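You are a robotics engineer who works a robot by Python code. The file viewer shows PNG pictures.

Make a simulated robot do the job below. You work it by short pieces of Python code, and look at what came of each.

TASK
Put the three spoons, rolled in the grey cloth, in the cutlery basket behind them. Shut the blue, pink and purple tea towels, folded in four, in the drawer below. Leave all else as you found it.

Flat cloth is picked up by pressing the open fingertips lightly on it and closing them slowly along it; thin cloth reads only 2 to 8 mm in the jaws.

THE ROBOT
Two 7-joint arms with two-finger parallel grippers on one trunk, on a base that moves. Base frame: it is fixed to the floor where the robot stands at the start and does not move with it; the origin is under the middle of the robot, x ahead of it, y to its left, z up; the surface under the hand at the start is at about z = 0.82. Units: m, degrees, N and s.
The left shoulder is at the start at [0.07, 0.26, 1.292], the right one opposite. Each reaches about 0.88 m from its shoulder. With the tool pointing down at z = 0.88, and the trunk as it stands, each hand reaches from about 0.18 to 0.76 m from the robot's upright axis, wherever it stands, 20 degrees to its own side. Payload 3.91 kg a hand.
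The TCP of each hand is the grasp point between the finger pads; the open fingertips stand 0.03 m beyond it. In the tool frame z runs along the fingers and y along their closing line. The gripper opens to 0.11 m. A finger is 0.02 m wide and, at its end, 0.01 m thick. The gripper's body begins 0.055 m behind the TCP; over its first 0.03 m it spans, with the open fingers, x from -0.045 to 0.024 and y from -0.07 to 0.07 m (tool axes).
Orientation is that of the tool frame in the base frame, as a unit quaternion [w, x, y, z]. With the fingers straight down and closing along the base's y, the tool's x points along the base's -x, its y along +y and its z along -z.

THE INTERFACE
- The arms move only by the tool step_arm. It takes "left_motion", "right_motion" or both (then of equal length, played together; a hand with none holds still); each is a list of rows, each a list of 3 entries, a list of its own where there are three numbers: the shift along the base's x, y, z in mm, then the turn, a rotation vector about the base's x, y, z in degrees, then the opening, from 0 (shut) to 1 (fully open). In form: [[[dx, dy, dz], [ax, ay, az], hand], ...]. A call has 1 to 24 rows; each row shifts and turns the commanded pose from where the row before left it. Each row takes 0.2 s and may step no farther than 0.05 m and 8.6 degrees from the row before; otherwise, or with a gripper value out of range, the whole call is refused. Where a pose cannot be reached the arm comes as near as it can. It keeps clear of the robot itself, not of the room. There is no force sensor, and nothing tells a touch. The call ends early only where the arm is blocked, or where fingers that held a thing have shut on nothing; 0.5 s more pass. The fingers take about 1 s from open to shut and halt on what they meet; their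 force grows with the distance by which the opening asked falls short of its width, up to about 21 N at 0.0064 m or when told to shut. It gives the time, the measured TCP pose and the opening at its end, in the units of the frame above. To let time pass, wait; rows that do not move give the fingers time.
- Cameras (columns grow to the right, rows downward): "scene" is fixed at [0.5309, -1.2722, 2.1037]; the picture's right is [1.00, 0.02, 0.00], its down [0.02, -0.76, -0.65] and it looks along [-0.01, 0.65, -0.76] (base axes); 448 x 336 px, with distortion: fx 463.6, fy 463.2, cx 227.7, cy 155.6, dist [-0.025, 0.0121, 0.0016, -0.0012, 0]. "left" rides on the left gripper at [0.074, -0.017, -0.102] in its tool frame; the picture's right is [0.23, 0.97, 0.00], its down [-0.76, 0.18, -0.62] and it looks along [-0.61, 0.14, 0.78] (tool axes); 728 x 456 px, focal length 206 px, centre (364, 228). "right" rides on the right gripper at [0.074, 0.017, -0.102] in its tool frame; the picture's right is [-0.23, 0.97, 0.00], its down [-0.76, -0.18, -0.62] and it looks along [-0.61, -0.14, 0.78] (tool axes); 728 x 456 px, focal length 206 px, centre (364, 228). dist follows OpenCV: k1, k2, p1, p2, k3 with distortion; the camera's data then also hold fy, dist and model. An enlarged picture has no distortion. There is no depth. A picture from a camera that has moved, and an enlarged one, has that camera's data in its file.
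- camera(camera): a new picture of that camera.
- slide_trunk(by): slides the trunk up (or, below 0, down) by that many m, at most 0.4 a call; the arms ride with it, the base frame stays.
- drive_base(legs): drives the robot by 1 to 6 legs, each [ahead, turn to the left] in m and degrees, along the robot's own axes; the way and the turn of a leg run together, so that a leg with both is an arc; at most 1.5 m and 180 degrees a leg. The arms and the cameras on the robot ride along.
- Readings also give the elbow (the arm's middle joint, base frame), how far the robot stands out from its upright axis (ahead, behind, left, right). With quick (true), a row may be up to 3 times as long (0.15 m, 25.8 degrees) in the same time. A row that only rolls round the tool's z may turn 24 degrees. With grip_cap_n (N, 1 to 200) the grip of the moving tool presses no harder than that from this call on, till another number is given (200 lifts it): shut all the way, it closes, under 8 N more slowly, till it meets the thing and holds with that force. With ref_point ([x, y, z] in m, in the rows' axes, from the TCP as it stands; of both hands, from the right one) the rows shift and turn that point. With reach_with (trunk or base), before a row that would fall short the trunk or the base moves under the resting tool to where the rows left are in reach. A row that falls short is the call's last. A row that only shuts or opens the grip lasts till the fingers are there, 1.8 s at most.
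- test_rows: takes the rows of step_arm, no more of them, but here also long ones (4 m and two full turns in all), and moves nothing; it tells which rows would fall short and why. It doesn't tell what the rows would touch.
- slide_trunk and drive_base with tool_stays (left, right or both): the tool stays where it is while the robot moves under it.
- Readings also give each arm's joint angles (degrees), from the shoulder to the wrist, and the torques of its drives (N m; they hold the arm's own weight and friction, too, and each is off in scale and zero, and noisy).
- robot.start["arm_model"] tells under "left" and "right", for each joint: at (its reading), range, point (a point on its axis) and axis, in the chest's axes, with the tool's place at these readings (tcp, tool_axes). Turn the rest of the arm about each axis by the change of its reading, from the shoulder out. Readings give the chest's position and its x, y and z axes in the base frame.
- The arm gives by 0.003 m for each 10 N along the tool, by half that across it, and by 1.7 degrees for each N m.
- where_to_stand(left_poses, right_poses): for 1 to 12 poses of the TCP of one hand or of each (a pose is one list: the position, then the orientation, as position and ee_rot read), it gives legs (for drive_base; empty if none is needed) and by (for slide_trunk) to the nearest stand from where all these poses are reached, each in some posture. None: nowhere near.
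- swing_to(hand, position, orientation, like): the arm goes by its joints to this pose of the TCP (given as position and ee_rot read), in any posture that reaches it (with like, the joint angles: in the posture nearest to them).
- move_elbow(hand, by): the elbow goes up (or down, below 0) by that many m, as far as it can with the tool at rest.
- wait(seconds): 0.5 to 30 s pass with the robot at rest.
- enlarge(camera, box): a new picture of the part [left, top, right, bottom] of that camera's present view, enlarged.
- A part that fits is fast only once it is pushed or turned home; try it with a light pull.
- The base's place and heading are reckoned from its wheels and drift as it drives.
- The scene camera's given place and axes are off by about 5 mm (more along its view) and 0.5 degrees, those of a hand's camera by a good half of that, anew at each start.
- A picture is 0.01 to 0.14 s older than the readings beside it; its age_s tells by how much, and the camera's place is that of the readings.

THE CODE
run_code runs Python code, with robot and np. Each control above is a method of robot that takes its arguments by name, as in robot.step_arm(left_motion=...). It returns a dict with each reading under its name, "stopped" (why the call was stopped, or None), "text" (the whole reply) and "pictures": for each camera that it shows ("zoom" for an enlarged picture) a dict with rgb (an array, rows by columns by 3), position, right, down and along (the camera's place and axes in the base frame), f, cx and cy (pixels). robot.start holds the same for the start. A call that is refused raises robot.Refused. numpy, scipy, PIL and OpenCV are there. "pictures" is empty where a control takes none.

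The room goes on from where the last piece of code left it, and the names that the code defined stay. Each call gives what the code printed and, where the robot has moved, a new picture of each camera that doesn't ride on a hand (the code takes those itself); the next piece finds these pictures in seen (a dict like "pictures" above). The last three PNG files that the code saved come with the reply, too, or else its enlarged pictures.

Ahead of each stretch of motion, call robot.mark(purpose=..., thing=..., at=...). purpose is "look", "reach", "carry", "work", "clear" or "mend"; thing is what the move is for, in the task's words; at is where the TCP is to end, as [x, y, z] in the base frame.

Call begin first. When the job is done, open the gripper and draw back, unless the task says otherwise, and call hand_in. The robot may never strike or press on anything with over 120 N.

Request:
begin()

```text
The code runs in /workdir/runs/start0.
time: 0.0
left_position: [0.6324, 0.0244, 0.9791]
left_ee_rot: [0.0, 0.0, 1.0, 0.0]
left_grip_width: 0.1101
left_joint angles: [48.5, -17.2, -15.8, 62.3, 2.3, -113.0, 21.0]
left_joint torques: [21.73, -8.49, -0.62, 4.52, -0.1, -0.13, -0.23]
left_elbow: [0.359, 0.14, 1.077]
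right_position: [0.3706, -0.4452, 0.9658]
right_ee_rot: [0.0, 0.0, 1.0, 0.0]
right_grip_width: 0.1101
right_joint angles: [77.6, 72.5, -88.1, 123.0, -83.6, -8.5, 140.0]
right_joint torques: [11.37, 2.93, 7.29, 0.76, -0.11, 0.08, -0.13]
right_elbow: [0.21, -0.612, 1.263]
trunk travel left (down, up): [-0.802, 0.138]
robot x, y, heading: [0.0062, 0.0008, 0.0]
stands out: [0.68, 0.28, 0.33, 0.68]
chest position: [0.0002, -0.0003, 1.2924]
chest axes: [[1.0, 0.0, -0.0002], [0.0, 1.0, 0.0003], [0.0002, -0.0003, 1.0]]
at 0 s; pictures: scene
```

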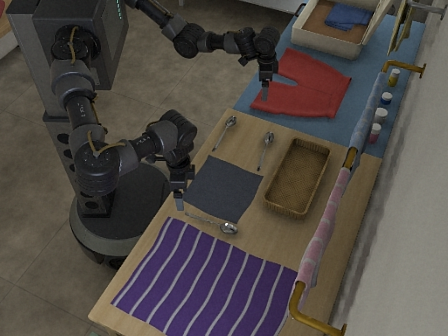

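```python
import numpy as np, json
from PIL import Image
print(robot.start.keys())
for k,v in robot.start.items():
    if k not in('pictures',): print(k, v if k!='text' else '')
def save(p,name,scale=1):
    im=Image.fromarray(p['rgb'])
    if scale!=1: im=im.resize((int(im.width*scale),int(im.height*scale)),Image.LANCZOS)
    im.save(name)
r=robot.camera(camera='left'); L0=r['pictures']['left']; save(L0,'l.png',1.5)
r=robot.camera(camera='right'); R0=r['pictures']['right']; save(R0,'r.png',1.5)
r=robot.camera(camera='scene'); S0=r['pictures']['scene']; save(S0,'s.png',3)
print({k:v for k,v in S0.items() if k!='rgb'})
print({k:v for k,v in R0.items() if k!='rgb'})
```

```text
dict_keys(['stopped', 'text', 'time', 'left_position', 'left_ee_rot', 'left_grip_width', 'left_joint angles', 'left_joint torques', 'left_elbow', 'right_position', 'right_ee_rot', 'right_grip_width', 'right_joint angles', 'right_joint torques', 'right_elbow', 'trunk travel left (down, up)', 'robot x, y, heading', 'stands out', 'chest position', 'chest axes', 'pictures', 'arm_model'])
stopped None
text 
time 0.0
left_position [0.6324, 0.0244, 0.9791]
left_ee_rot [0.0, 0.0, 1.0, 0.0]
left_grip_width 0.1101
left_joint angles [48.5, -17.2, -15.8, 62.3, 2.3, -113.0, 21.0]
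left_joint torques [21.73, -8.49, -0.62, 4.52, -0.1, -0.13, -0.23]
left_elbow [0.359, 0.14, 1.077]
right_position [0.3706, -0.4452, 0.9658]
right_ee_rot [0.0, 0.0, 1.0, 0.0]
right_grip_width 0.1101
right_joint angles [77.6, 72.5, -88.1, 123.0, -83.6, -8.5, 140.0]
right_joint torques [11.37, 2.93, 7.29, 0.76, -0.11, 0.08, -0.13]
right_elbow [0.21, -0.612, 1.263]
trunk travel left (down, up) [-0.802, 0.138]
robot x, y, heading [0.0062, 0.0008, 0.0]
stands out [0.68, 0.28, 0.33, 0.68]
chest position [0.0002, -0.0003, 1.2924]
chest axes [[1.0, 0.0, -0.0002], [0.0, 1.0, 0.0003], [0.0002, -0.0003, 1.0]]
arm_model {'left': {'at': [48.47, -17.2, -15.85, 62.29, 2.33, -113.0, 21.04], 'range': [[-66.0, 170.0], [-23.0, 147.0], [-147.0, 147.0], [2.0, 144.0], [-84.0, 84.0], [-115.0, 115.0], [-172.0, 172.0]], 'point': [[0.0698, 0.1881, 0.0], [0.0698, 0.2605, 0.0], [0.151, 0.2269, -0.0719], [0.3583, 0.1404, -0.2156], [0.5654, 0.0506, -0.1534], [0.632, 0.0249, -0.1231], [0.632, 0.0249, -0.1781]], 'axis': [[0.0, -1.0, 0.0003], [0.6628, 0.0002, 0.7488], [-0.7153, 0.2959, 0.6331], [-0.394, -0.919, -0.0157], [-0.3648, 0.1407, 0.9204], [-0.3594, -0.9332, 0.0002], [-0.0002, 0.0003, 1.0]], 'slides': [False, False, False, False, False, False, False], 'tcp': [0.6321, 0.0249, -0.3131], 'tool_axes': [[-1.0, 0.0004, -0.0002], [0.0004, 1.0, -0.0003], [0.0002, -0.0003, -1.0]]}, 'right': {'at': [77.61, 72.49, -88.11, 123.02, -83.64, -8.52, 140.02], 'range': [[-66.0, 170.0], [-23.0, 147.0], [-147.0, 147.0], [2.0, 144.0], [-84.0, 84.0], [-115.0, 115.0], [-172.0, 172.0]], 'point': [[0.0698, -0.1875, 0.0001], [0.0698, -0.2598, 0.0002], [0.1031, -0.3681, -0.0071], [0.21, -0.6114, -0.0295], [0.3789, -0.452, -0.0594], [0.3702, -0.4446, -0.1361], [0.3702, -0.4446, -0.1911]], 'axis': [[0.0, -1.0, 0.0003], [-0.2143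, -0.0003, -0.9768], [0.2938, -0.9537, -0.0642], [0.1835, -0.0097, 0.983], [0.7575, -0.6359, -0.1477], [0.643, 0.7659, 0.0002], [0.0005, -0.0002, -1.0]], 'slides': [False, False, False, False, False, False, False], 'tcp': [0.3703, -0.4447, -0.3261], 'tool_axes': [[-1.0, 0.0006, -0.0005], [0.0006, 1.0, -0.0002], [0.0005, -0.0002, -1.0]]}}
{'position': array([ 0.5309, -1.2722,  2.1037]), 'right': array([0.9997, 0.0229, 0.    ]), 'down': array([ 0.0174, -0.7602, -0.6494]), 'along': array([-0.0149,  0.6492, -0.7604]), 'f': 463.6, 'cx': 227.7, 'cy': 155.6, 'fy': 463.2, 'dist': array([-0.025 ,  0.0121,  0.0016, -0.0012,  0.    ]), 'model': 'radial', 'age_s': 0.037}
{'position': array([ 0.297 , -0.4283,  1.068 ]), 'right': array([2.283e-01, 9.736e-01, 9.000e-04]), 'down': array([ 0.7621, -0.1793,  0.6222]), 'along': array([ 0.6059, -0.1414, -0.7829]), 'f': 205.7, 'cx': 364.0, 'cy': 228.0, 'age_s': 0.043}
at 0 s; pictures: l.png, r.png, s.png
```

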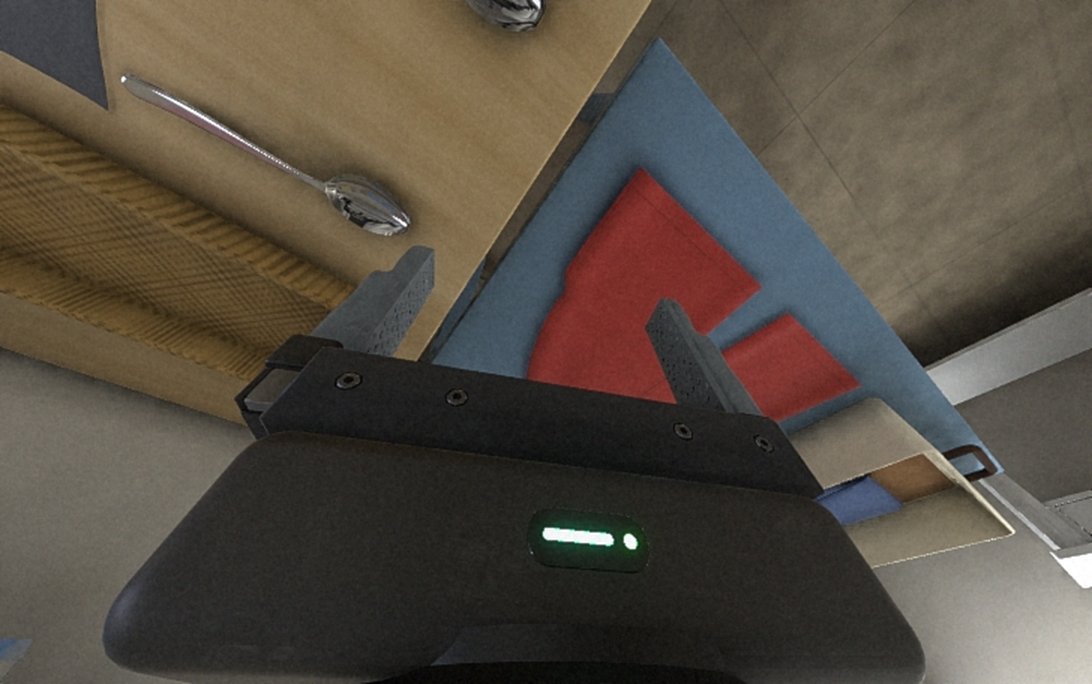

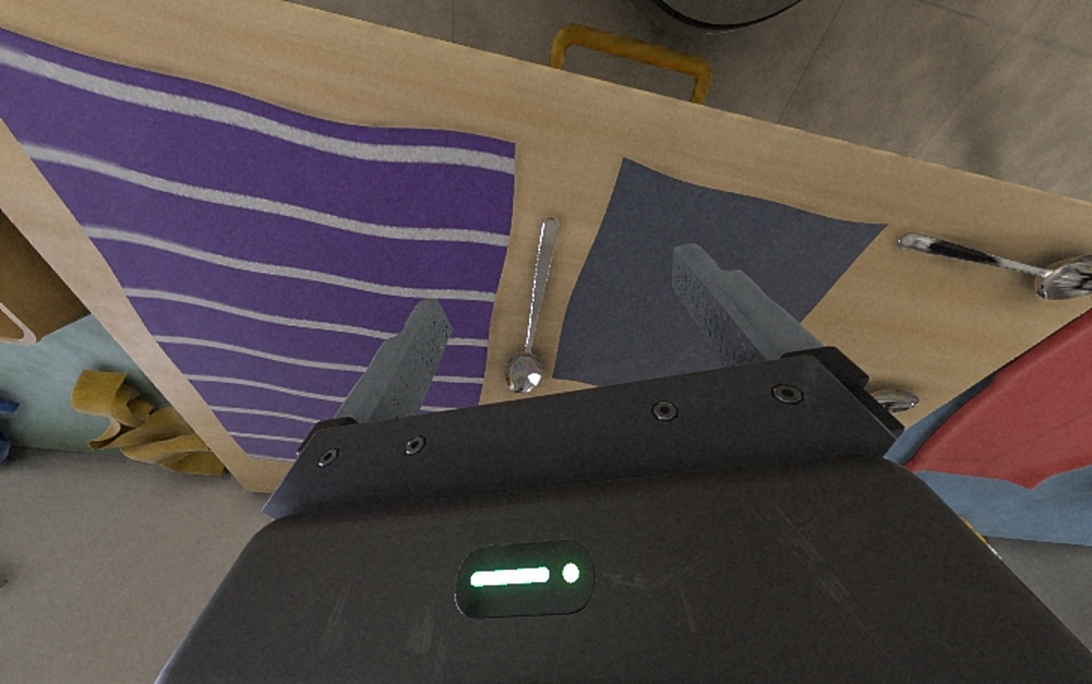

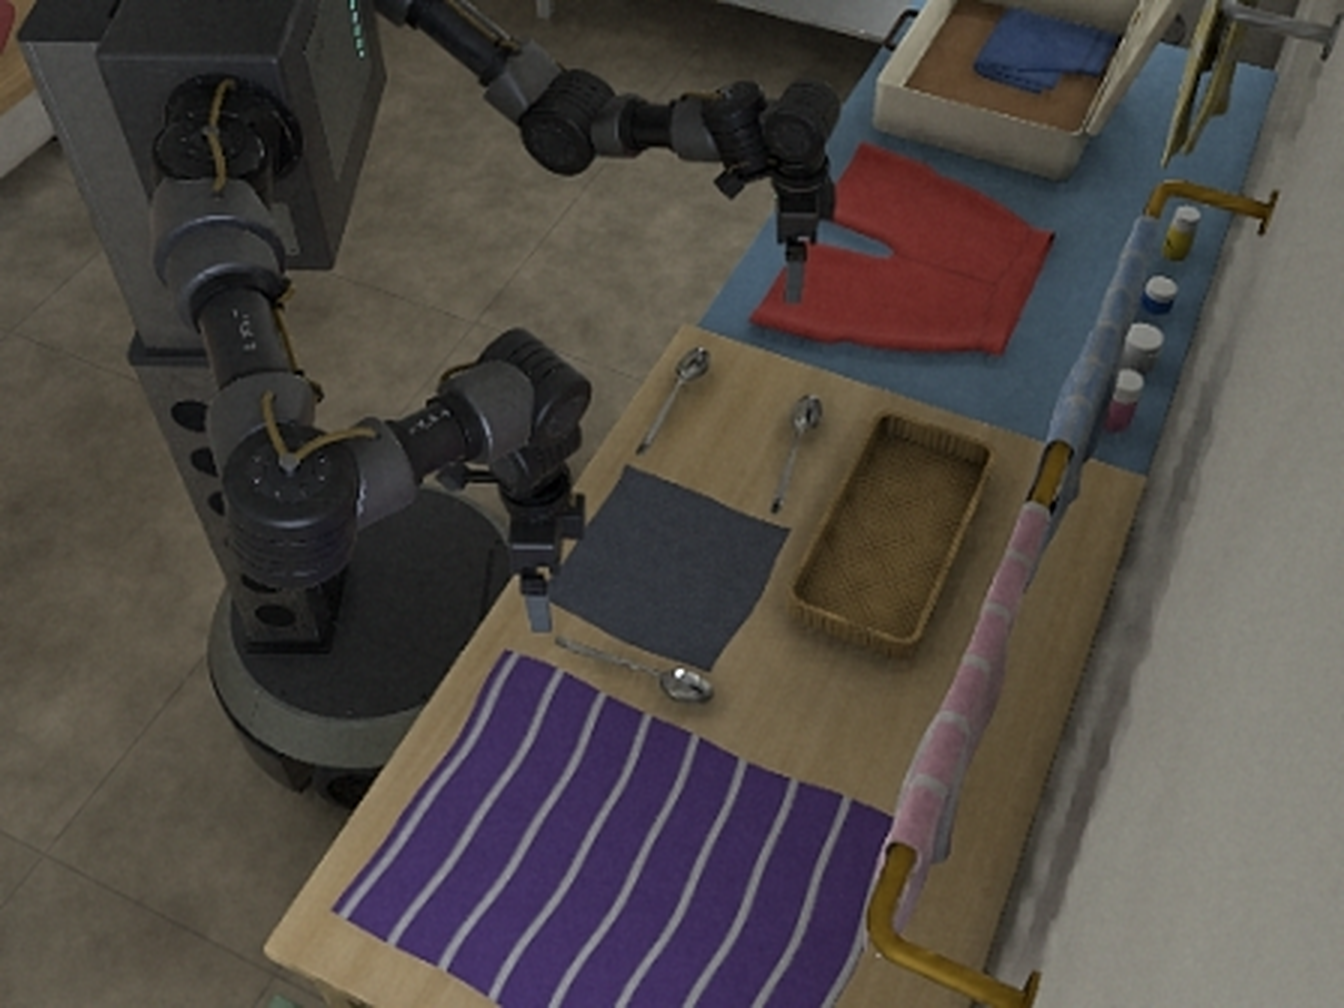

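```python
import cv2
from PIL import ImageDraw
from scipy.spatial.transform import Rotation as Rot
def ray(p,u,v):
    fx=p['f']; fy=p.get('fy',fx)
    if 'dist' in p and p['dist'] is not None:
        K=np.array([[fx,0,p['cx']],[0,fy,p['cy']],[0,0,1.]])
        x,y=cv2.undistortPoints(np.array([[[u,v]]],float),K,np.array(p['dist'],float))[0,0]
    else: x=(u-p['cx'])/fx; y=(v-p['cy'])/fy
    d=np.array(p['along'])+x*np.array(p['right'])+y*np.array(p['down'])
    return np.array(p['position']),d/np.linalg.norm(d)
def onz(p,u,v,z=0.82):
    o,d=ray(p,u,v); return o+d*(z-o[2])/d[2]
def proj(p,P):
    P=np.asarray(P,float); d=P-np.array(p['position'])
    zc=d@np.array(p['along']); x=d@np.array(p['right'])/zc; y=d@np.array(p['down'])/zc
    if 'dist' in p and p['dist'] is not None:
        k1,k2,p1,p2,k3=p['dist']; r2=x*x+y*y; f=1+k1*r2+k2*r2*r2+k3*r2**3
        x,y=x*f+2*p1*x*y+p2*(r2+2*x*x), y*f+p1*(r2+2*y*y)+2*p2*x*y
    u=p['cx']+p['f']*x; v=p['cy']+p.get('fy',p['f'])*y
    u=np.where(zc>0.01,u,-1e4)
    return np.stack([u,v],-1)
def tri(*obs):
    A=np.zeros((3,3));b=np.zeros(3); R=[]
    for p,u,v in obs:
        o,d=ray(p,u,v); M=np.eye(3)-np.outer(d,d); A+=M; b+=M@o; R.append((M,o))
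    X=np.linalg.solve(A,b); return X,[round(float(np.linalg.norm(M@(X-o))),4) for M,o in R]
def zoom(cam,box,name=None):
    r=robot.enlarge(camera=cam,box=list(box)); p=r['pictures']['zoom']
    if name: save(p,name)
    return p
Z1=zoom('scene',[150,90,350,240],'z1.png')
Z2=zoom('scene',[70,186,270,336],'z2.png')
Z3=zoom('scene',[248,40,448,336],'z3.png')
print({k:v for k,v in Z1.items() if k!='rgb'},Z1['rgb'].shape)
for n,uv in dict(tableNR=(265,948),tableNL=(685,324),tableFL=(1145,478)).items():
    print(n,onz(S0,uv[0]/3,uv[1]/3))
```

```text
{'position': array([ 0.5309, -1.2722,  2.1037]), 'right': array([0.9997, 0.0229, 0.    ]), 'down': array([ 0.0174, -0.7602, -0.6494]), 'along': array([-0.0149,  0.6492, -0.7604]), 'f': 1024.4, 'cx': 174.2, 'cy': 145.7, 'age_s': 0.037} (333, 448, 3)
tableNR [ 0.12716876 -0.77921914  0.82      ]
tableNL [0.50256477 0.07404952 0.82      ]
tableFL [ 1.0650103  -0.18085974  0.82      ]
at 0 s; pictures: z1.png, z2.png, z3.png
```

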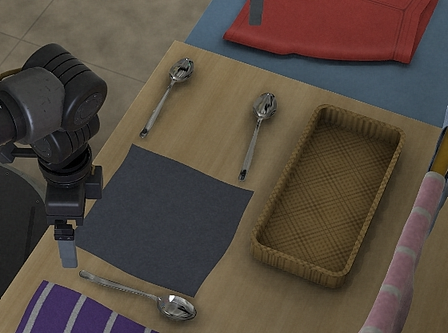

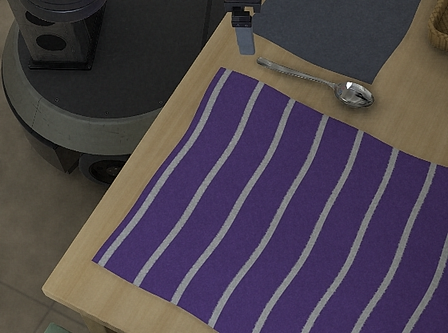

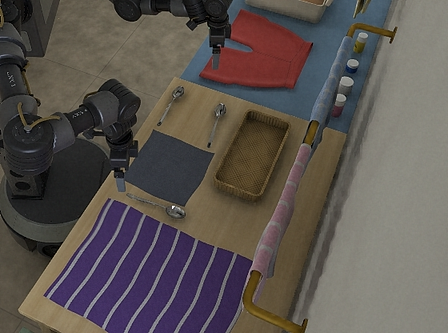

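```python
pairs={'grey NL':((131,143.5),(886,224)),'grey FR':((194,298),(555,378)),'purple NR_left':((43,281),(515,143))}
for n,(a,b) in pairs.items():
    print(n,tri((Z1,*a),(R0,b[0]/1.5,b[1]/1.5)))
print('grey FL',tri((Z1,254,191),(L0,108/1.5,110/1.5)))
print('spoon tip',tri((Z1,242,180),(L0,122/1.5,77/1.5)))
TH=np.radians(-23.8)
U=np.array([np.cos(TH),np.sin(TH),0]);V=np.array([-np.sin(TH),np.cos(TH),0]);W=np.array([0,0,1.])
def T(a,b,z=0.82): return a*U+b*V+z*W
def toT(P): P=np.asarray(P); return np.array([P@U,P@V,P[2]])
def top(p,name,ar=(0.3,1.15),br=(-0.8,0.4),z=0.82,res=0.001,grid=0.05,pts=()):
    # image: up = +a (away), left = +b
    H=int((ar[1]-ar[0])/res);Wd=int((br[1]-br[0])/res)
    a=ar[1]-(np.arange(H)+.5)*res; b=br[1]-(np.arange(Wd)+.5)*res
    A,B=np.meshgrid(a,b,indexing='ij')
    P=A[...,None]*U+B[...,None]*V+z*W
    uv=proj(p,P).astype(np.float32)
    im=cv2.remap(p['rgb'],uv[...,0],uv[...,1],cv2.INTER_CUBIC)
    I=Image.fromarray(im);d=ImageDraw.Draw(I,'RGBA')
    if grid:
        for x in np.arange(np.ceil(ar[0]/grid)*grid,ar[1],grid):
            y=(ar[1]-x)/res; d.line([(0,y),(Wd,y)],fill=(255,255,255,45)); d.text((2,y),'%.2f'%x,fill=(255,255,0,255))
        for x in np.arange(np.ceil(br[0]/grid)*grid,br[1],grid):
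            y=(br[1]-x)/res; d.line([(y,0),(y,H)],fill=(255,255,255,45)); d.text((y+1,2),'%.2f'%x,fill=(255,255,0,255))
    for q in pts:
        x=(br[1]-q[1])/res;y=(ar[1]-q[0])/res; d.ellipse([x-3,y-3,x+3,y+3],outline=(255,0,0,255))
    if name: I.save(name)
    return im
top(S0,'t1.png');top(R0,'t2.png');top(L0,'t3.png');
```

```text
grey NL (array([ 0.43526475, -0.1794822 ,  0.820608  ]), [0.0045, 0.0045])
grey FR (array([ 0.54011183, -0.47297552,  0.82405008]), [0.0022, 0.0022])
purple NR_left (array([ 0.31737146, -0.45229603,  0.83156828]), [0.0022, 0.0022])
grey FL (array([ 0.63204105, -0.27298754,  0.82588917]), [0.0021, 0.0021])
spoon tip (array([ 0.61187557, -0.25249857,  0.82737467]), [0.0036, 0.0036])
at 0 s; pictures: t1.png, t2.png, t3.png
```

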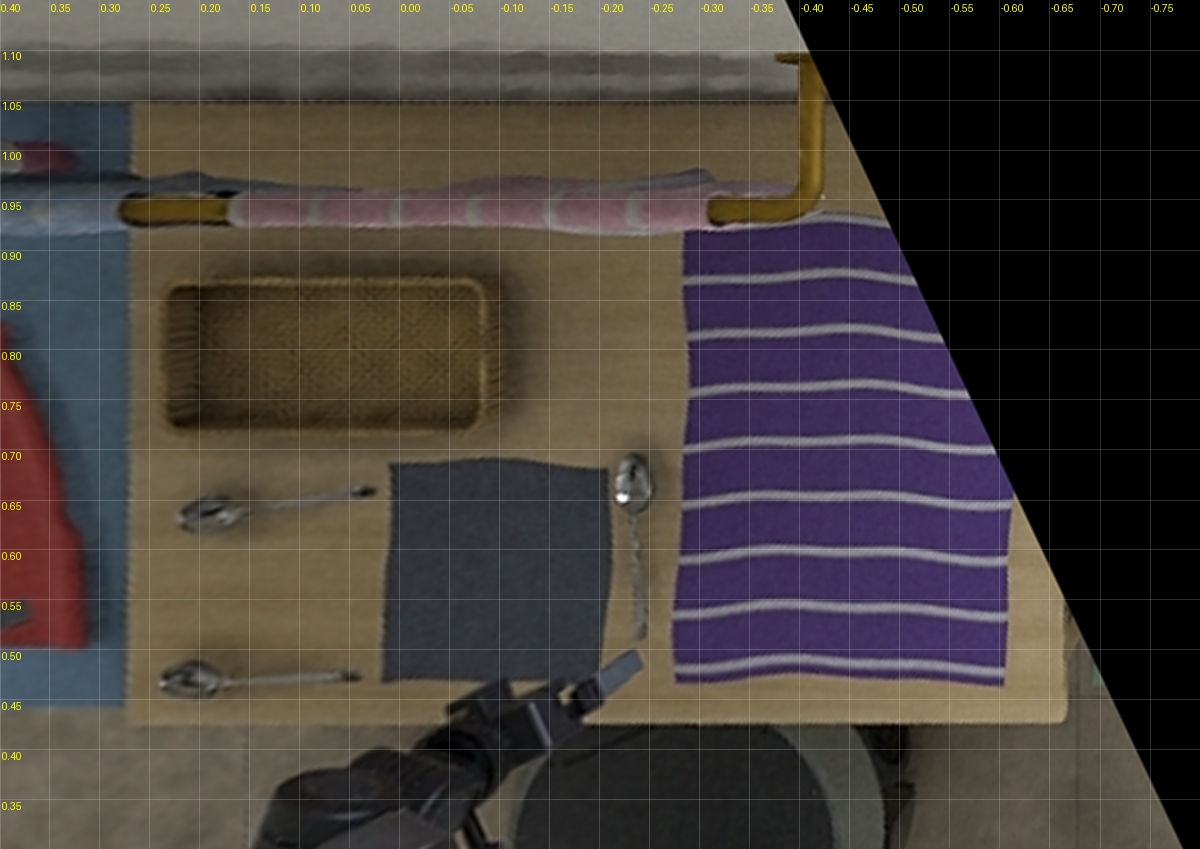

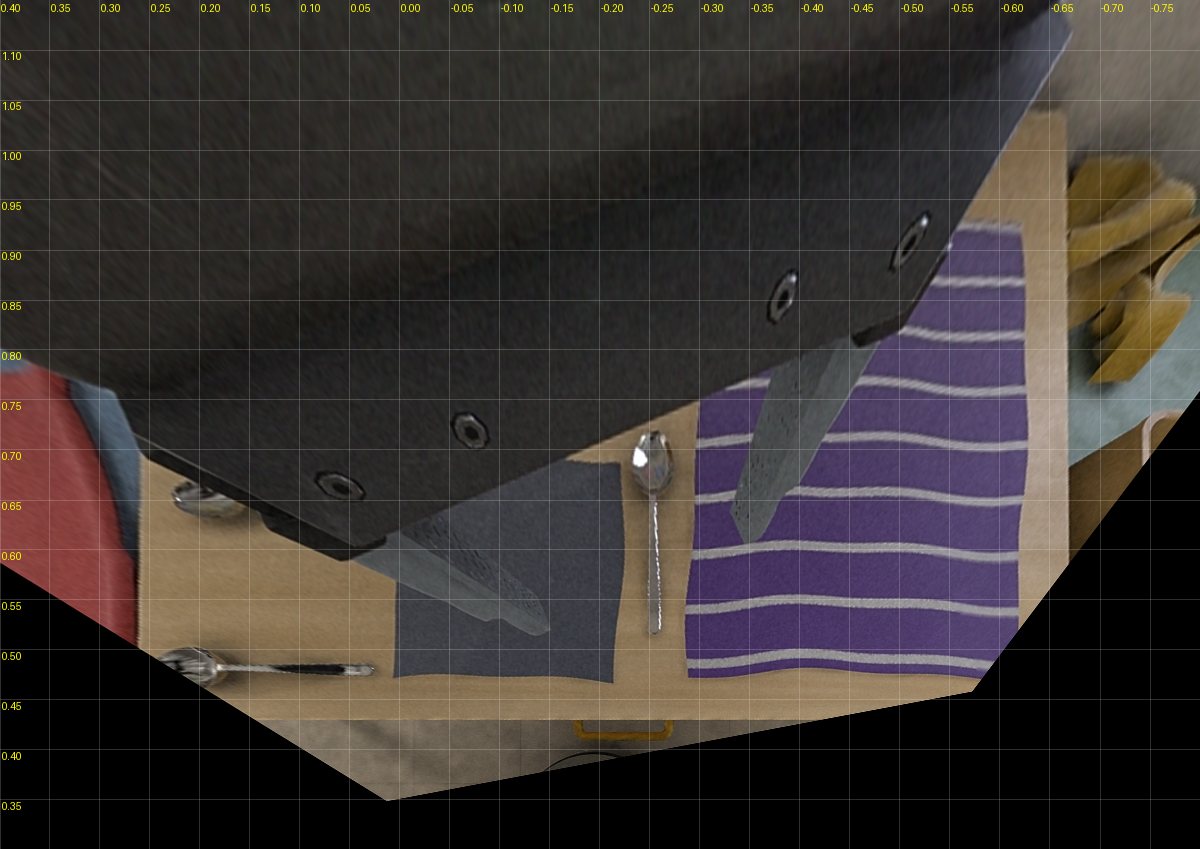

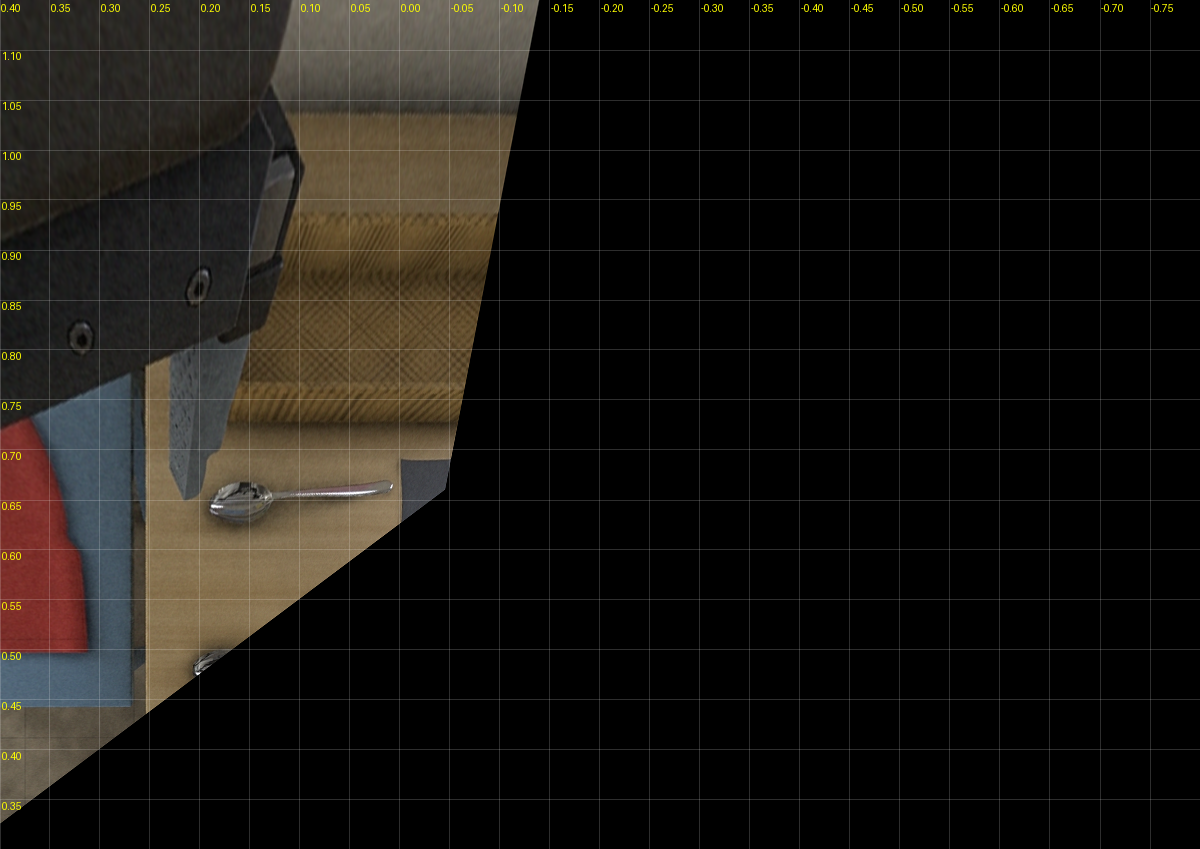

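```python
def mont(ps,name,cols=2,scale=1.5):
    ims=[Image.fromarray(p['rgb'] if isinstance(p,dict) else p) for p in ps]
    ims=[i.resize((int(i.width*scale),int(i.height*scale)),Image.LANCZOS) for i in ims]
    w=max(i.width for i in ims);h=max(i.height for i in ims);rows=(len(ims)+cols-1)//cols
    M=Image.new('RGB',(w*cols,h*rows))
    for k,i in enumerate(ims): M.paste(i,((k%cols)*w,(k//cols)*h))
    M.save(name)
a=zoom('scene',[310,50,430,140]);b=zoom('scene',[290,120,410,210]);c=zoom('scene',[260,190,380,280]);d=zoom('scene',[260,246,380,336])
mont([a,b,c,d],'m1.png')
e=zoom('right',[330,0,560,144]);f=zoom('right',[200,130,560,300]);g=zoom('left',[60,20,300,190]);h=zoom('scene',[60,261,160,336])
mont([e,f,g,h],'m2.png',scale=1)
i=zoom('scene',[210,105,290,165]);j=zoom('scene',[170,190,250,250]);k=zoom('scene',[255,130,345,225]);l=zoom('scene',[290,0,448,100])
mont([i,j,k,l],'m3.png')
```

```text
at 0 s; pictures: m1.png, m2.png, m3.png
```

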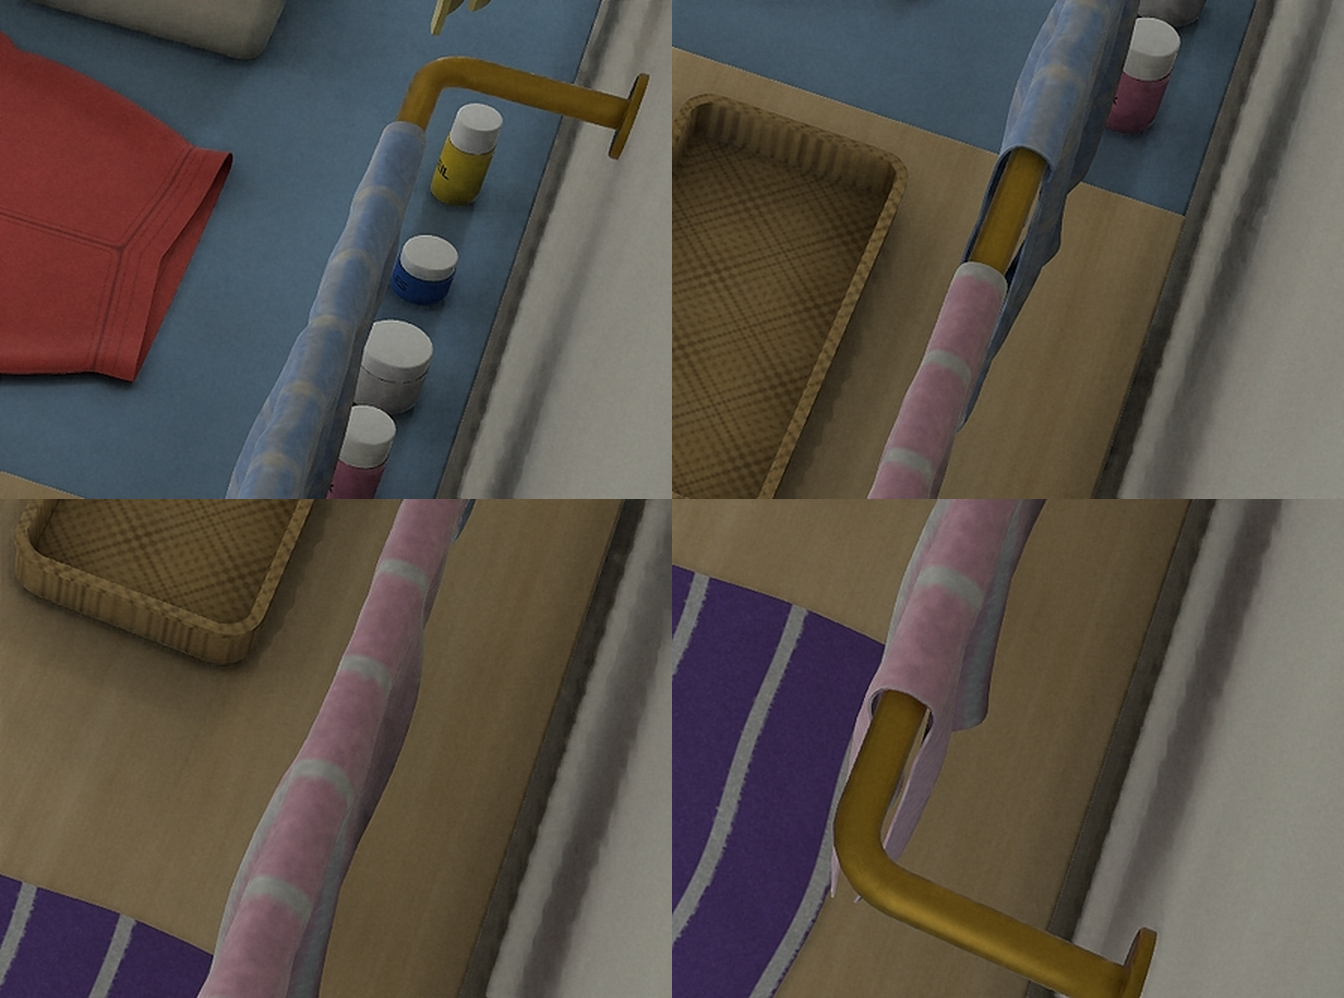

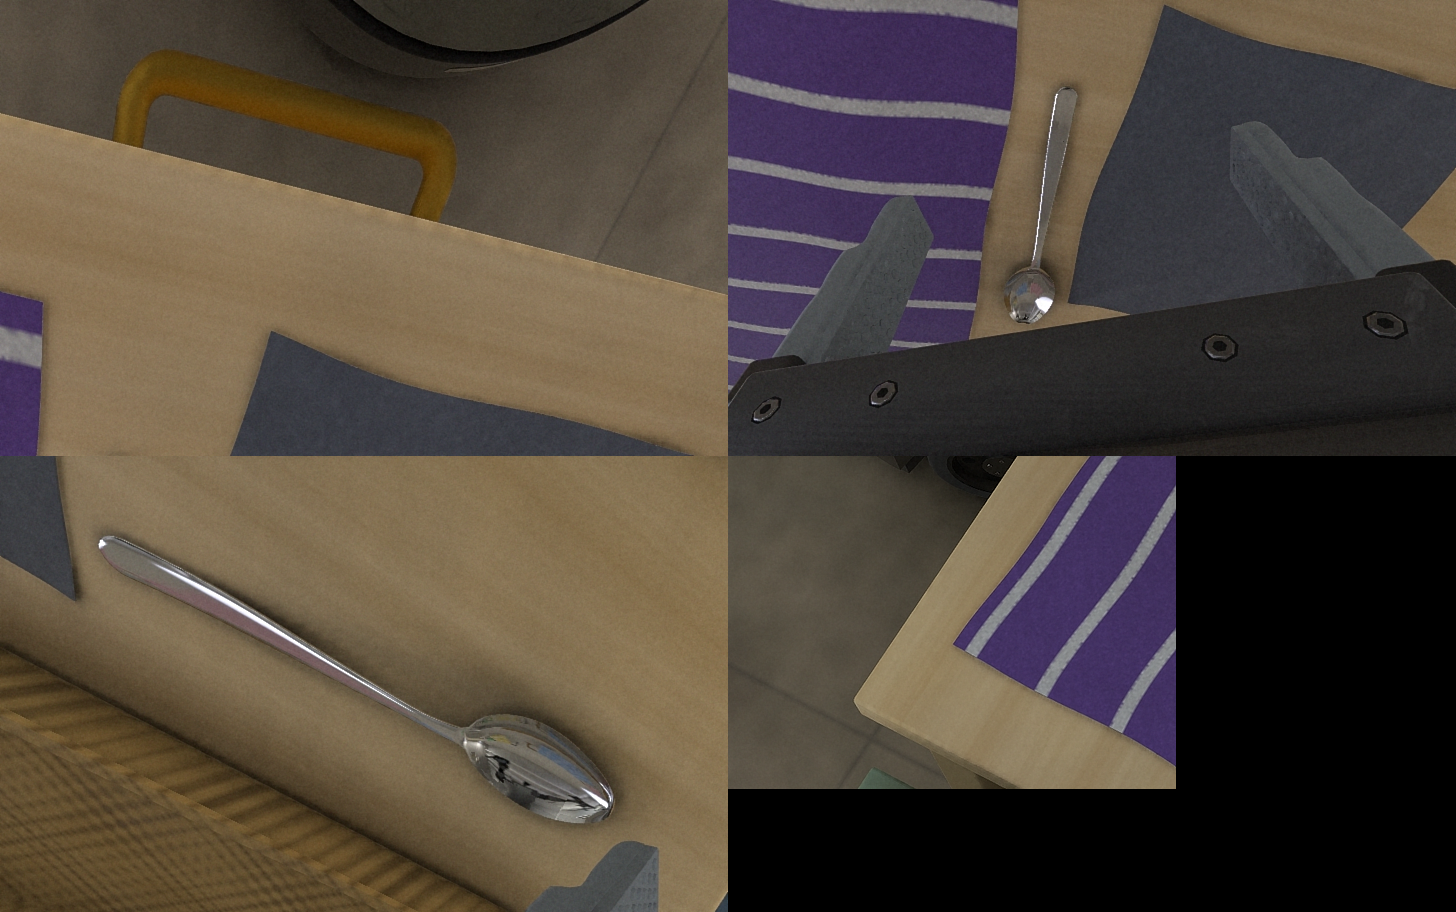

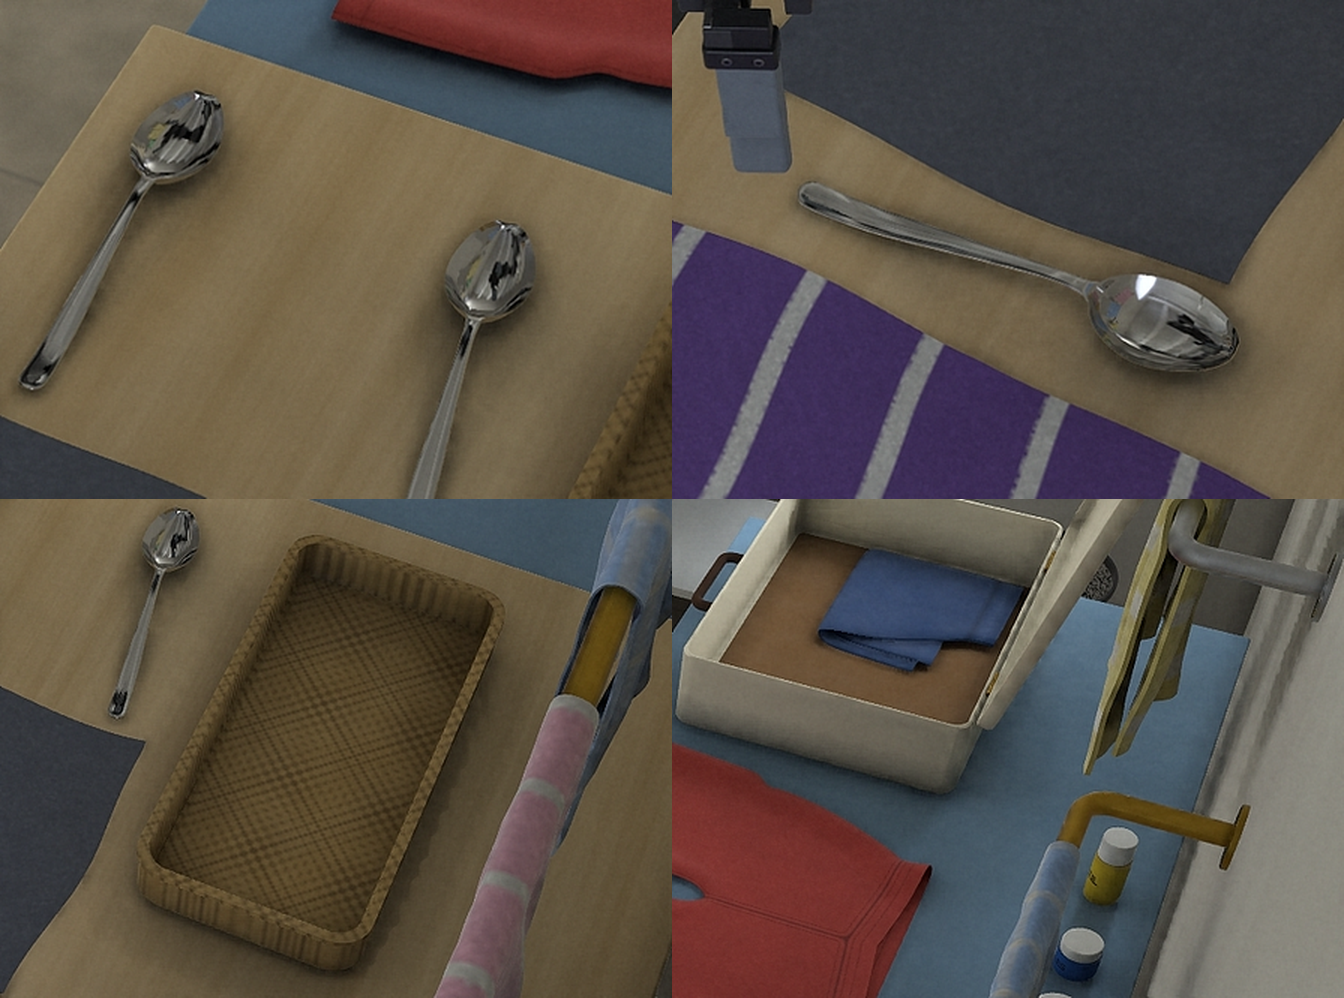

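```python
from scipy.optimize import least_squares
from scipy.spatial.transform import Slerp
AM=robot.start['arm_model']
def fk(h,q):
    m=AM[h]; R=np.eye(3); t=np.zeros(3); pts=[]
    for i in range(7):
        p=np.array(m['point'][i]); ax=np.array(m['axis'][i]); ax/=np.linalg.norm(ax)
        pts.append(R@p+t)
        Ri=Rot.from_rotvec(ax*np.radians(q[i]-m['at'][i])).as_matrix()
        t=R@(p-Ri@p)+t; R=R@Ri
    return R@np.array(m['tcp'])+t, R@np.array(m['tool_axes']).T, np.array(pts)
def ik(h,P,R,stand,q0=None,n=12,seed=0):
    # stand=(x,y,heading deg,chest z) in base frame
    Rc=Rot.from_euler('z',stand[2],degrees=True).as_matrix(); c=np.array([stand[0],stand[1],stand[3]])
    Pl=Rc.T@(P-c); Rl=Rc.T@R.as_matrix(); rg=np.array(AM[h]['range']); mid=rg.mean(1); hw=(rg[:,1]-rg[:,0])/2
    rs=np.random.RandomState(seed); best=None
    def f(q):
        p,r,_=fk(h,q); return np.r_[(p-Pl)*100,Rot.from_matrix(r@Rl.T).as_rotvec()*20,0.05*((q-mid)/hw)**3]
    for k in range(n):
        s=np.clip(q0,rg[:,0]+1,rg[:,1]-1) if (q0 is not None and k==0) else mid+hw*0.7*rs.uniform(-1,1,7)
        o=least_squares(f,s,bounds=(rg[:,0],rg[:,1]),max_nfev=40)
        if best is None or o.cost<best.cost: best=o
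    q=best.x; e=np.linalg.norm(f(q)[:6]); return np.round(q),round(e,2),round(float(np.min(hw-abs(q-mid))))
RD=Rot.from_matrix(np.array([-U,V,-W]).T)
def ori(yaw=0,fwd=0,left=0):
    # fwd>0: fingers point away (+a); left>0: fingers point to +b
    return Rot.from_rotvec(U*np.radians(left))*Rot.from_rotvec(-V*np.radians(fwd))*Rot.from_rotvec(W*np.radians(yaw))*RD
def q2R(q): return Rot.from_quat([q[1],q[2],q[3],q[0]])
def R2q(R): x=R.as_quat(); return [float(x[3]),float(x[0]),float(x[1]),float(x[2])]
print(ori(0,30).apply([0,0,1])@U, ori(0,0,30).apply([0,0,1])@V)
def standT(a,b,h,z=1.292): p=T(a,b); return (p[0],p[1],h+np.degrees(TH),z)
st=standT(0.10,-0.015,-8)
for h,p,o in [('left',(0.475,0.13,0.85),(-90,0)),('left',(0.65,0.1,0.85),(-90,0)),('left',(0.48,-0.02,0.85),(-90,0)),('left',(0.58,-0.02,0.87),(-90,-35)),('left',(0.68,-0.02,0.85),(-90,0)),('left',(0.5,-0.02,0.85),(-90,35)),('left',(0.8,0.06,0.86),(-90,0)),
  ('right',(0.6,-0.25,0.85),(0,0)),('right',(0.48,-0.19,0.85),(90,0)),('right',(0.58,-0.19,0.87),(90,-35)),('right',(0.68,-0.19,0.85),(90,0)),('right',(0.5,-0.19,0.85),(90,35)),('right',(0.48,-0.19,0.85),(-90,0))]:
    print(h,p,o,ik(h,T(*p),ori(*o),st,n=4))
```

```text
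0.4999999999999999 0.4999999999999999
left (0.475, 0.13, 0.85) (-90, 0) (array([  74.,   28., -111.,  122.,  -72.,  -27.,  100.]), np.float64(0.0), 12)
left (0.65, 0.1, 0.85) (-90, 0) (array([  78.,   22., -107.,   84.,  -67.,   -8.,   70.]), np.float64(0.0), 17)
left (0.48, -0.02, 0.85) (-90, 0) (array([  77.,    4., -112.,  106.,  -71.,  -19.,  109.]), np.float64(0.0), 13)
left (0.58, -0.02, 0.87) (-90, -35) (array([  83.,   -6., -130.,   54.,  -66.,   49.,   68.]), np.float64(0.0), 17)
left (0.68, -0.02, 0.85) (-90, 0) (array([  76.,    3., -104.,   58.,  -71.,   -4.,   64.]), np.float64(0.0), 13)
left (0.5, -0.02, 0.85) (-90, 35) (array([  28.,   16.,  -75.,  115.,  -18., -102.,   10.]), np.float64(0.0), 13)
left (0.8, 0.06, 0.86) (-90, 0) (array([ 80., -10., 147.,  26.,  45.,  43., 148.]), np.float64(0.0), 0)
right (0.6, -0.25, 0.85) (0, 0) (array([  75.,   20., -100.,   82.,  -72.,  -12.,  144.]), np.float64(0.0), 12)
right (0.48, -0.19, 0.85) (90, 0) (array([  78.,   16., -113.,  109.,  -68.,  -19.,   84.]), np.float64(0.0), 16)
right (0.58, -0.19, 0.87) (90, -35) (array([  81.,  -14., -147.,   39.,  -73.,   61.,   40.]), np.float64(0.03), 0)
right (0.68, -0.19, 0.85) (90, 0) (array([  79.,    1., -110.,   52.,  -67.,    3.,   45.]), np.float64(0.0), 17)
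right (0.5, -0.19, 0.85) (90, 35) (array([ 18.,  27., -56., 121., -23., -85., -13.]), np.float64(0.0), 23)
right (0.48, -0.19, 0.85) (-90, 0) (array([  76.,   17., -109.,  109.,  -72.,  -20.,  -97.]), np.float64(0.0), 12)
at 0 s; pictures: none, as the robot has not moved
```

```python
LAST=robot.start
def show(r,j=True):
    global LAST; LAST=r
    print('t',r['time'],'stopped',r['stopped'])
    for h in('left','right'):
        R=q2R(r[h+'_ee_rot']); M=R.as_matrix()
        print(h,np.round(toT(r[h+'_position']),4),'z',np.round(toT(M[:,2]),2),'x',np.round(toT(M[:,0]),2),'w',r[h+'_grip_width'],(r[h+'_joint angles'],np.round(toT(r[h+'_elbow']),2)) if j else '')
    x=r['robot x, y, heading']; print('base',np.round(toT([x[0],x[1],0])[:2],3),round(x[2]-np.degrees(TH),1),'chest z',r['chest position'][2])
def cam(c): return robot.camera(camera=c)['pictures'][c]
robot.mark(purpose='reach',thing='spoons',at=[float(x) for x in LAST['right_position']])
r=robot.drive_base(legs=[[0.10,-32]],tool_stays='both'); show(r); print(r['text'])
L1=cam('left');R1=cam('right')
mont([L1,R1],'m1.png',scale=1)
top(R1,'t2.png');top(L1,'t3.png');
```

```text
t 1.5 stopped None
left [0.5681 0.2788 0.9789] z [ 0.  0. -1.] x [-0.92 -0.4   0.  ] w 0.1101 ([47.6, -16.5, -15.7, 64.2, 2.3, -114.0, 20.9], array([0.27, 0.27, 1.07]))
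right [ 0.5186 -0.2569  0.9658] z [ 0.  0. -1.] x [-0.92 -0.4   0.  ] w 0.1101 ([77.6, 71.6, -88.0, 122.9, -83.9, -8.6, 140.4], array([ 0.44, -0.47,  1.26]))
base [0.001 0.004] 23.1 chest z 1.2924
time: 1.5
left_position: [0.6323, 0.0258, 0.9789]
left_ee_rot: [0.0, 0.002, 1.0, 0.0]
left_grip_width: 0.1101
left_joint angles: [47.6, -16.5, -15.7, 64.2, 2.3, -114.0, 20.9]
left_joint torques: [22.2, -8.66, -0.12, 4.15, -0.07, -0.1, -0.18]
left_elbow: [0.36, 0.141, 1.072]
right_position: [0.3708, -0.4443, 0.9658]
right_ee_rot: [0.0, 0.002, 1.0, 0.0]
right_grip_width: 0.1101
right_joint angles: [77.6, 71.6, -88.0, 122.9, -83.9, -8.6, 140.4]
right_joint torques: [12.12, 3.42, 7.74, 1.01, -0.23, 0.17, -0.19]
right_elbow: [0.211, -0.612, 1.262]
trunk travel left (down, up): [-0.802, 0.138]
robot x, y, heading: [0.0025, 0.0035, -0.7]
stands out: [0.68, 0.28, 0.33, 0.68]
chest position: [0.0022, 0.0, 1.2924]
chest axes: [[0.9999, -0.011, -0.0002], [0.011, 0.9999, 0.0], [0.0002, 0.0, 1.0]]
cut short: leg 1
at 2 s; pictures: scene, m1.png, t2.png, t3.png
```

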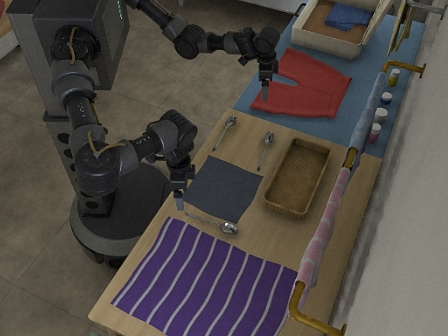

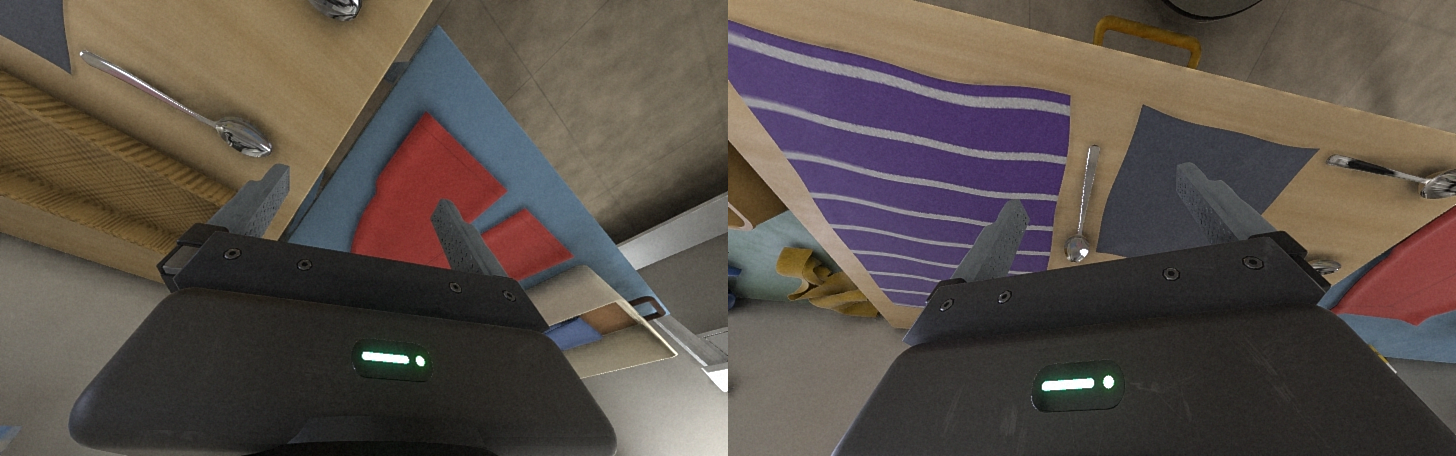

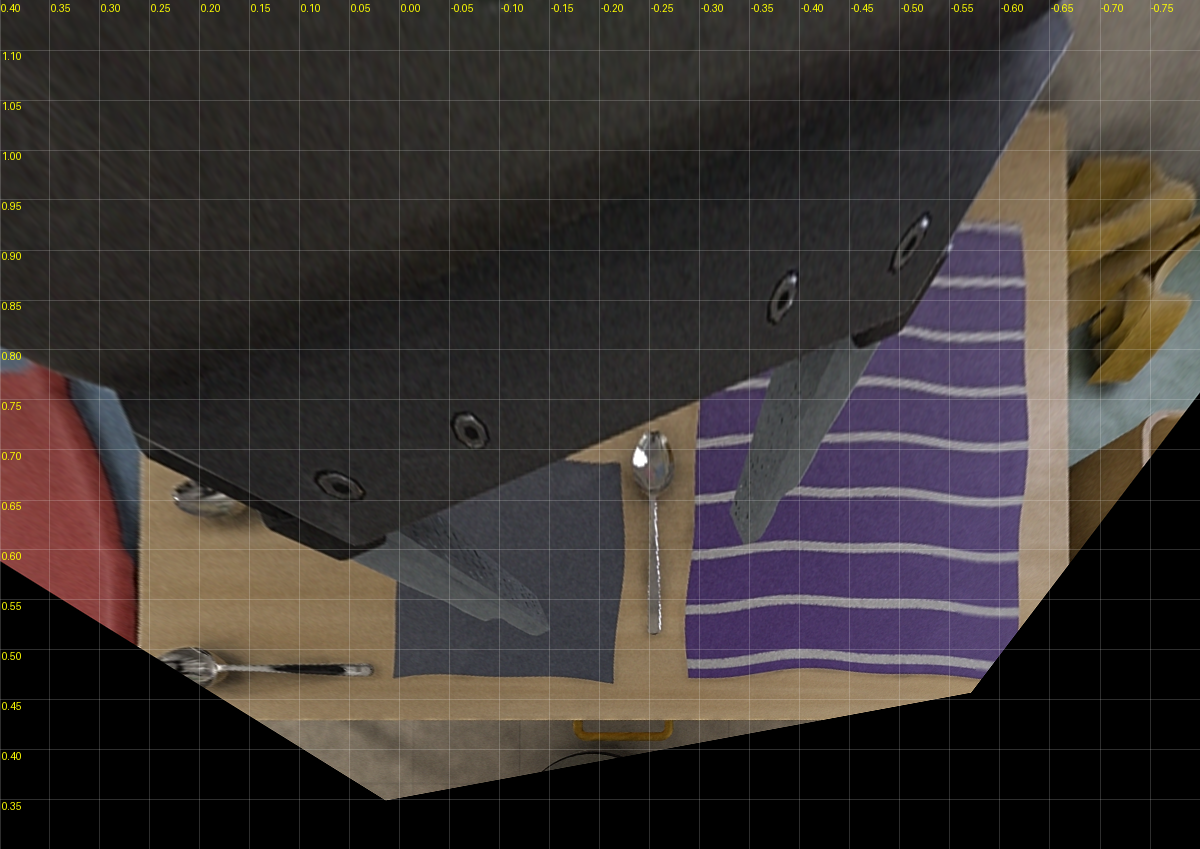

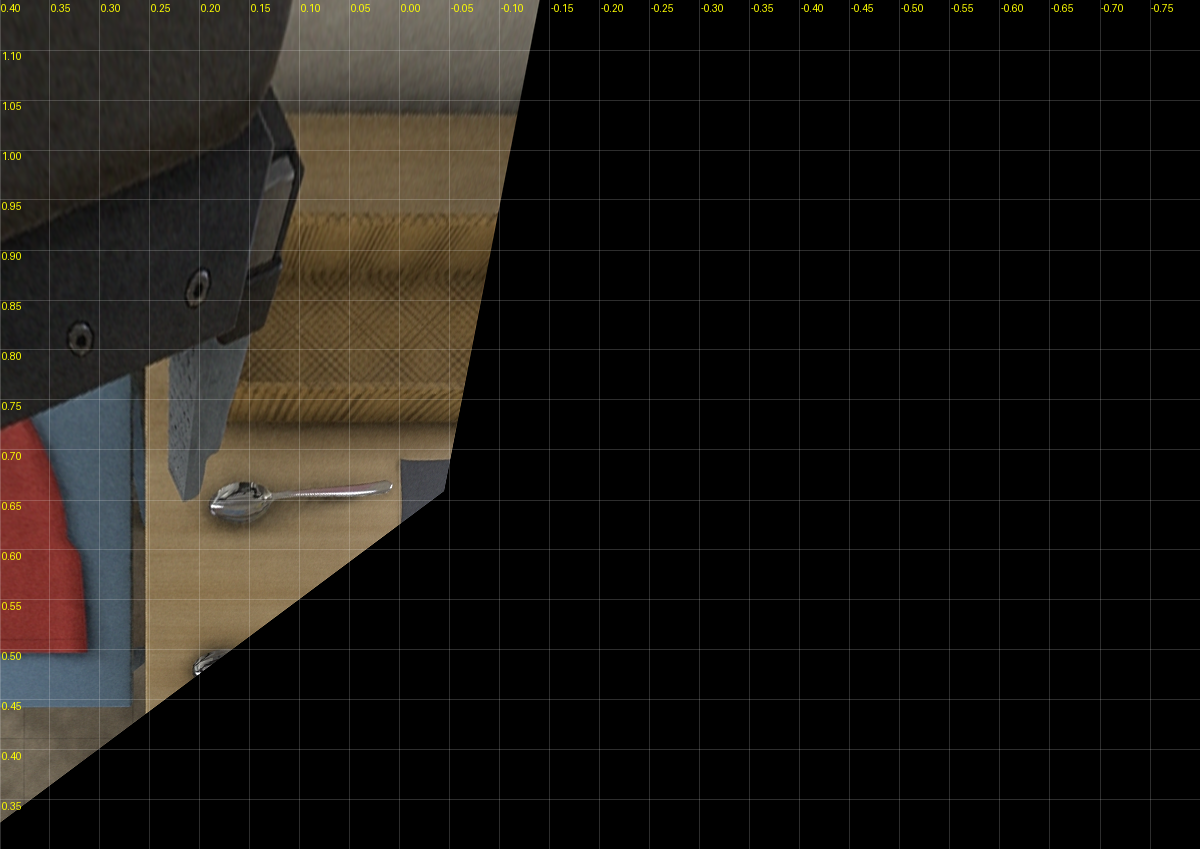

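```python
robot.mark(purpose='reach',thing='spoons',at=[float(x) for x in T(0.72,-0.05,0.979)])
r=robot.drive_base(legs=[[0.10,-31]]); show(r); print(r['text'][-200:])
L1=cam('left');R1=cam('right')
save(R1,'r.png',1.8);save(L1,'l.png',1.8)
top(L1,'t3.png');
```

```text
t 3.6 stopped None
left [ 0.7265 -0.0505  0.979 ] z [ 0.  0. -1.] x [-0.99  0.15  0.  ] w 0.1101 ([47.7, -16.5, -15.7, 64.1, 2.3, -113.9, 20.9], array([0.47, 0.1 , 1.07]))
right [ 0.4005 -0.4783  0.9658] z [ 0.  0. -1.] x [-0.99  0.15  0.  ] w 0.1101 ([77.5, 71.6, -87.9, 122.9, -83.9, -8.6, 140.3], array([ 0.22, -0.62,  1.26]))
base [0.1   0.014] -8.8 chest z 1.2924
 heading: [0.0969, -0.0278, -32.6]
stands out: [0.68, 0.28, 0.33, 0.68]
chest position: [0.0963, -0.0267, 1.2924]
chest axes: [[0.8419, -0.5397, 0.0003], [0.5397, 0.8419, -0.0005], [0.0, 0.0005, 1.0]]
at 4 s; pictures: scene, r.png, l.png, t3.png
```

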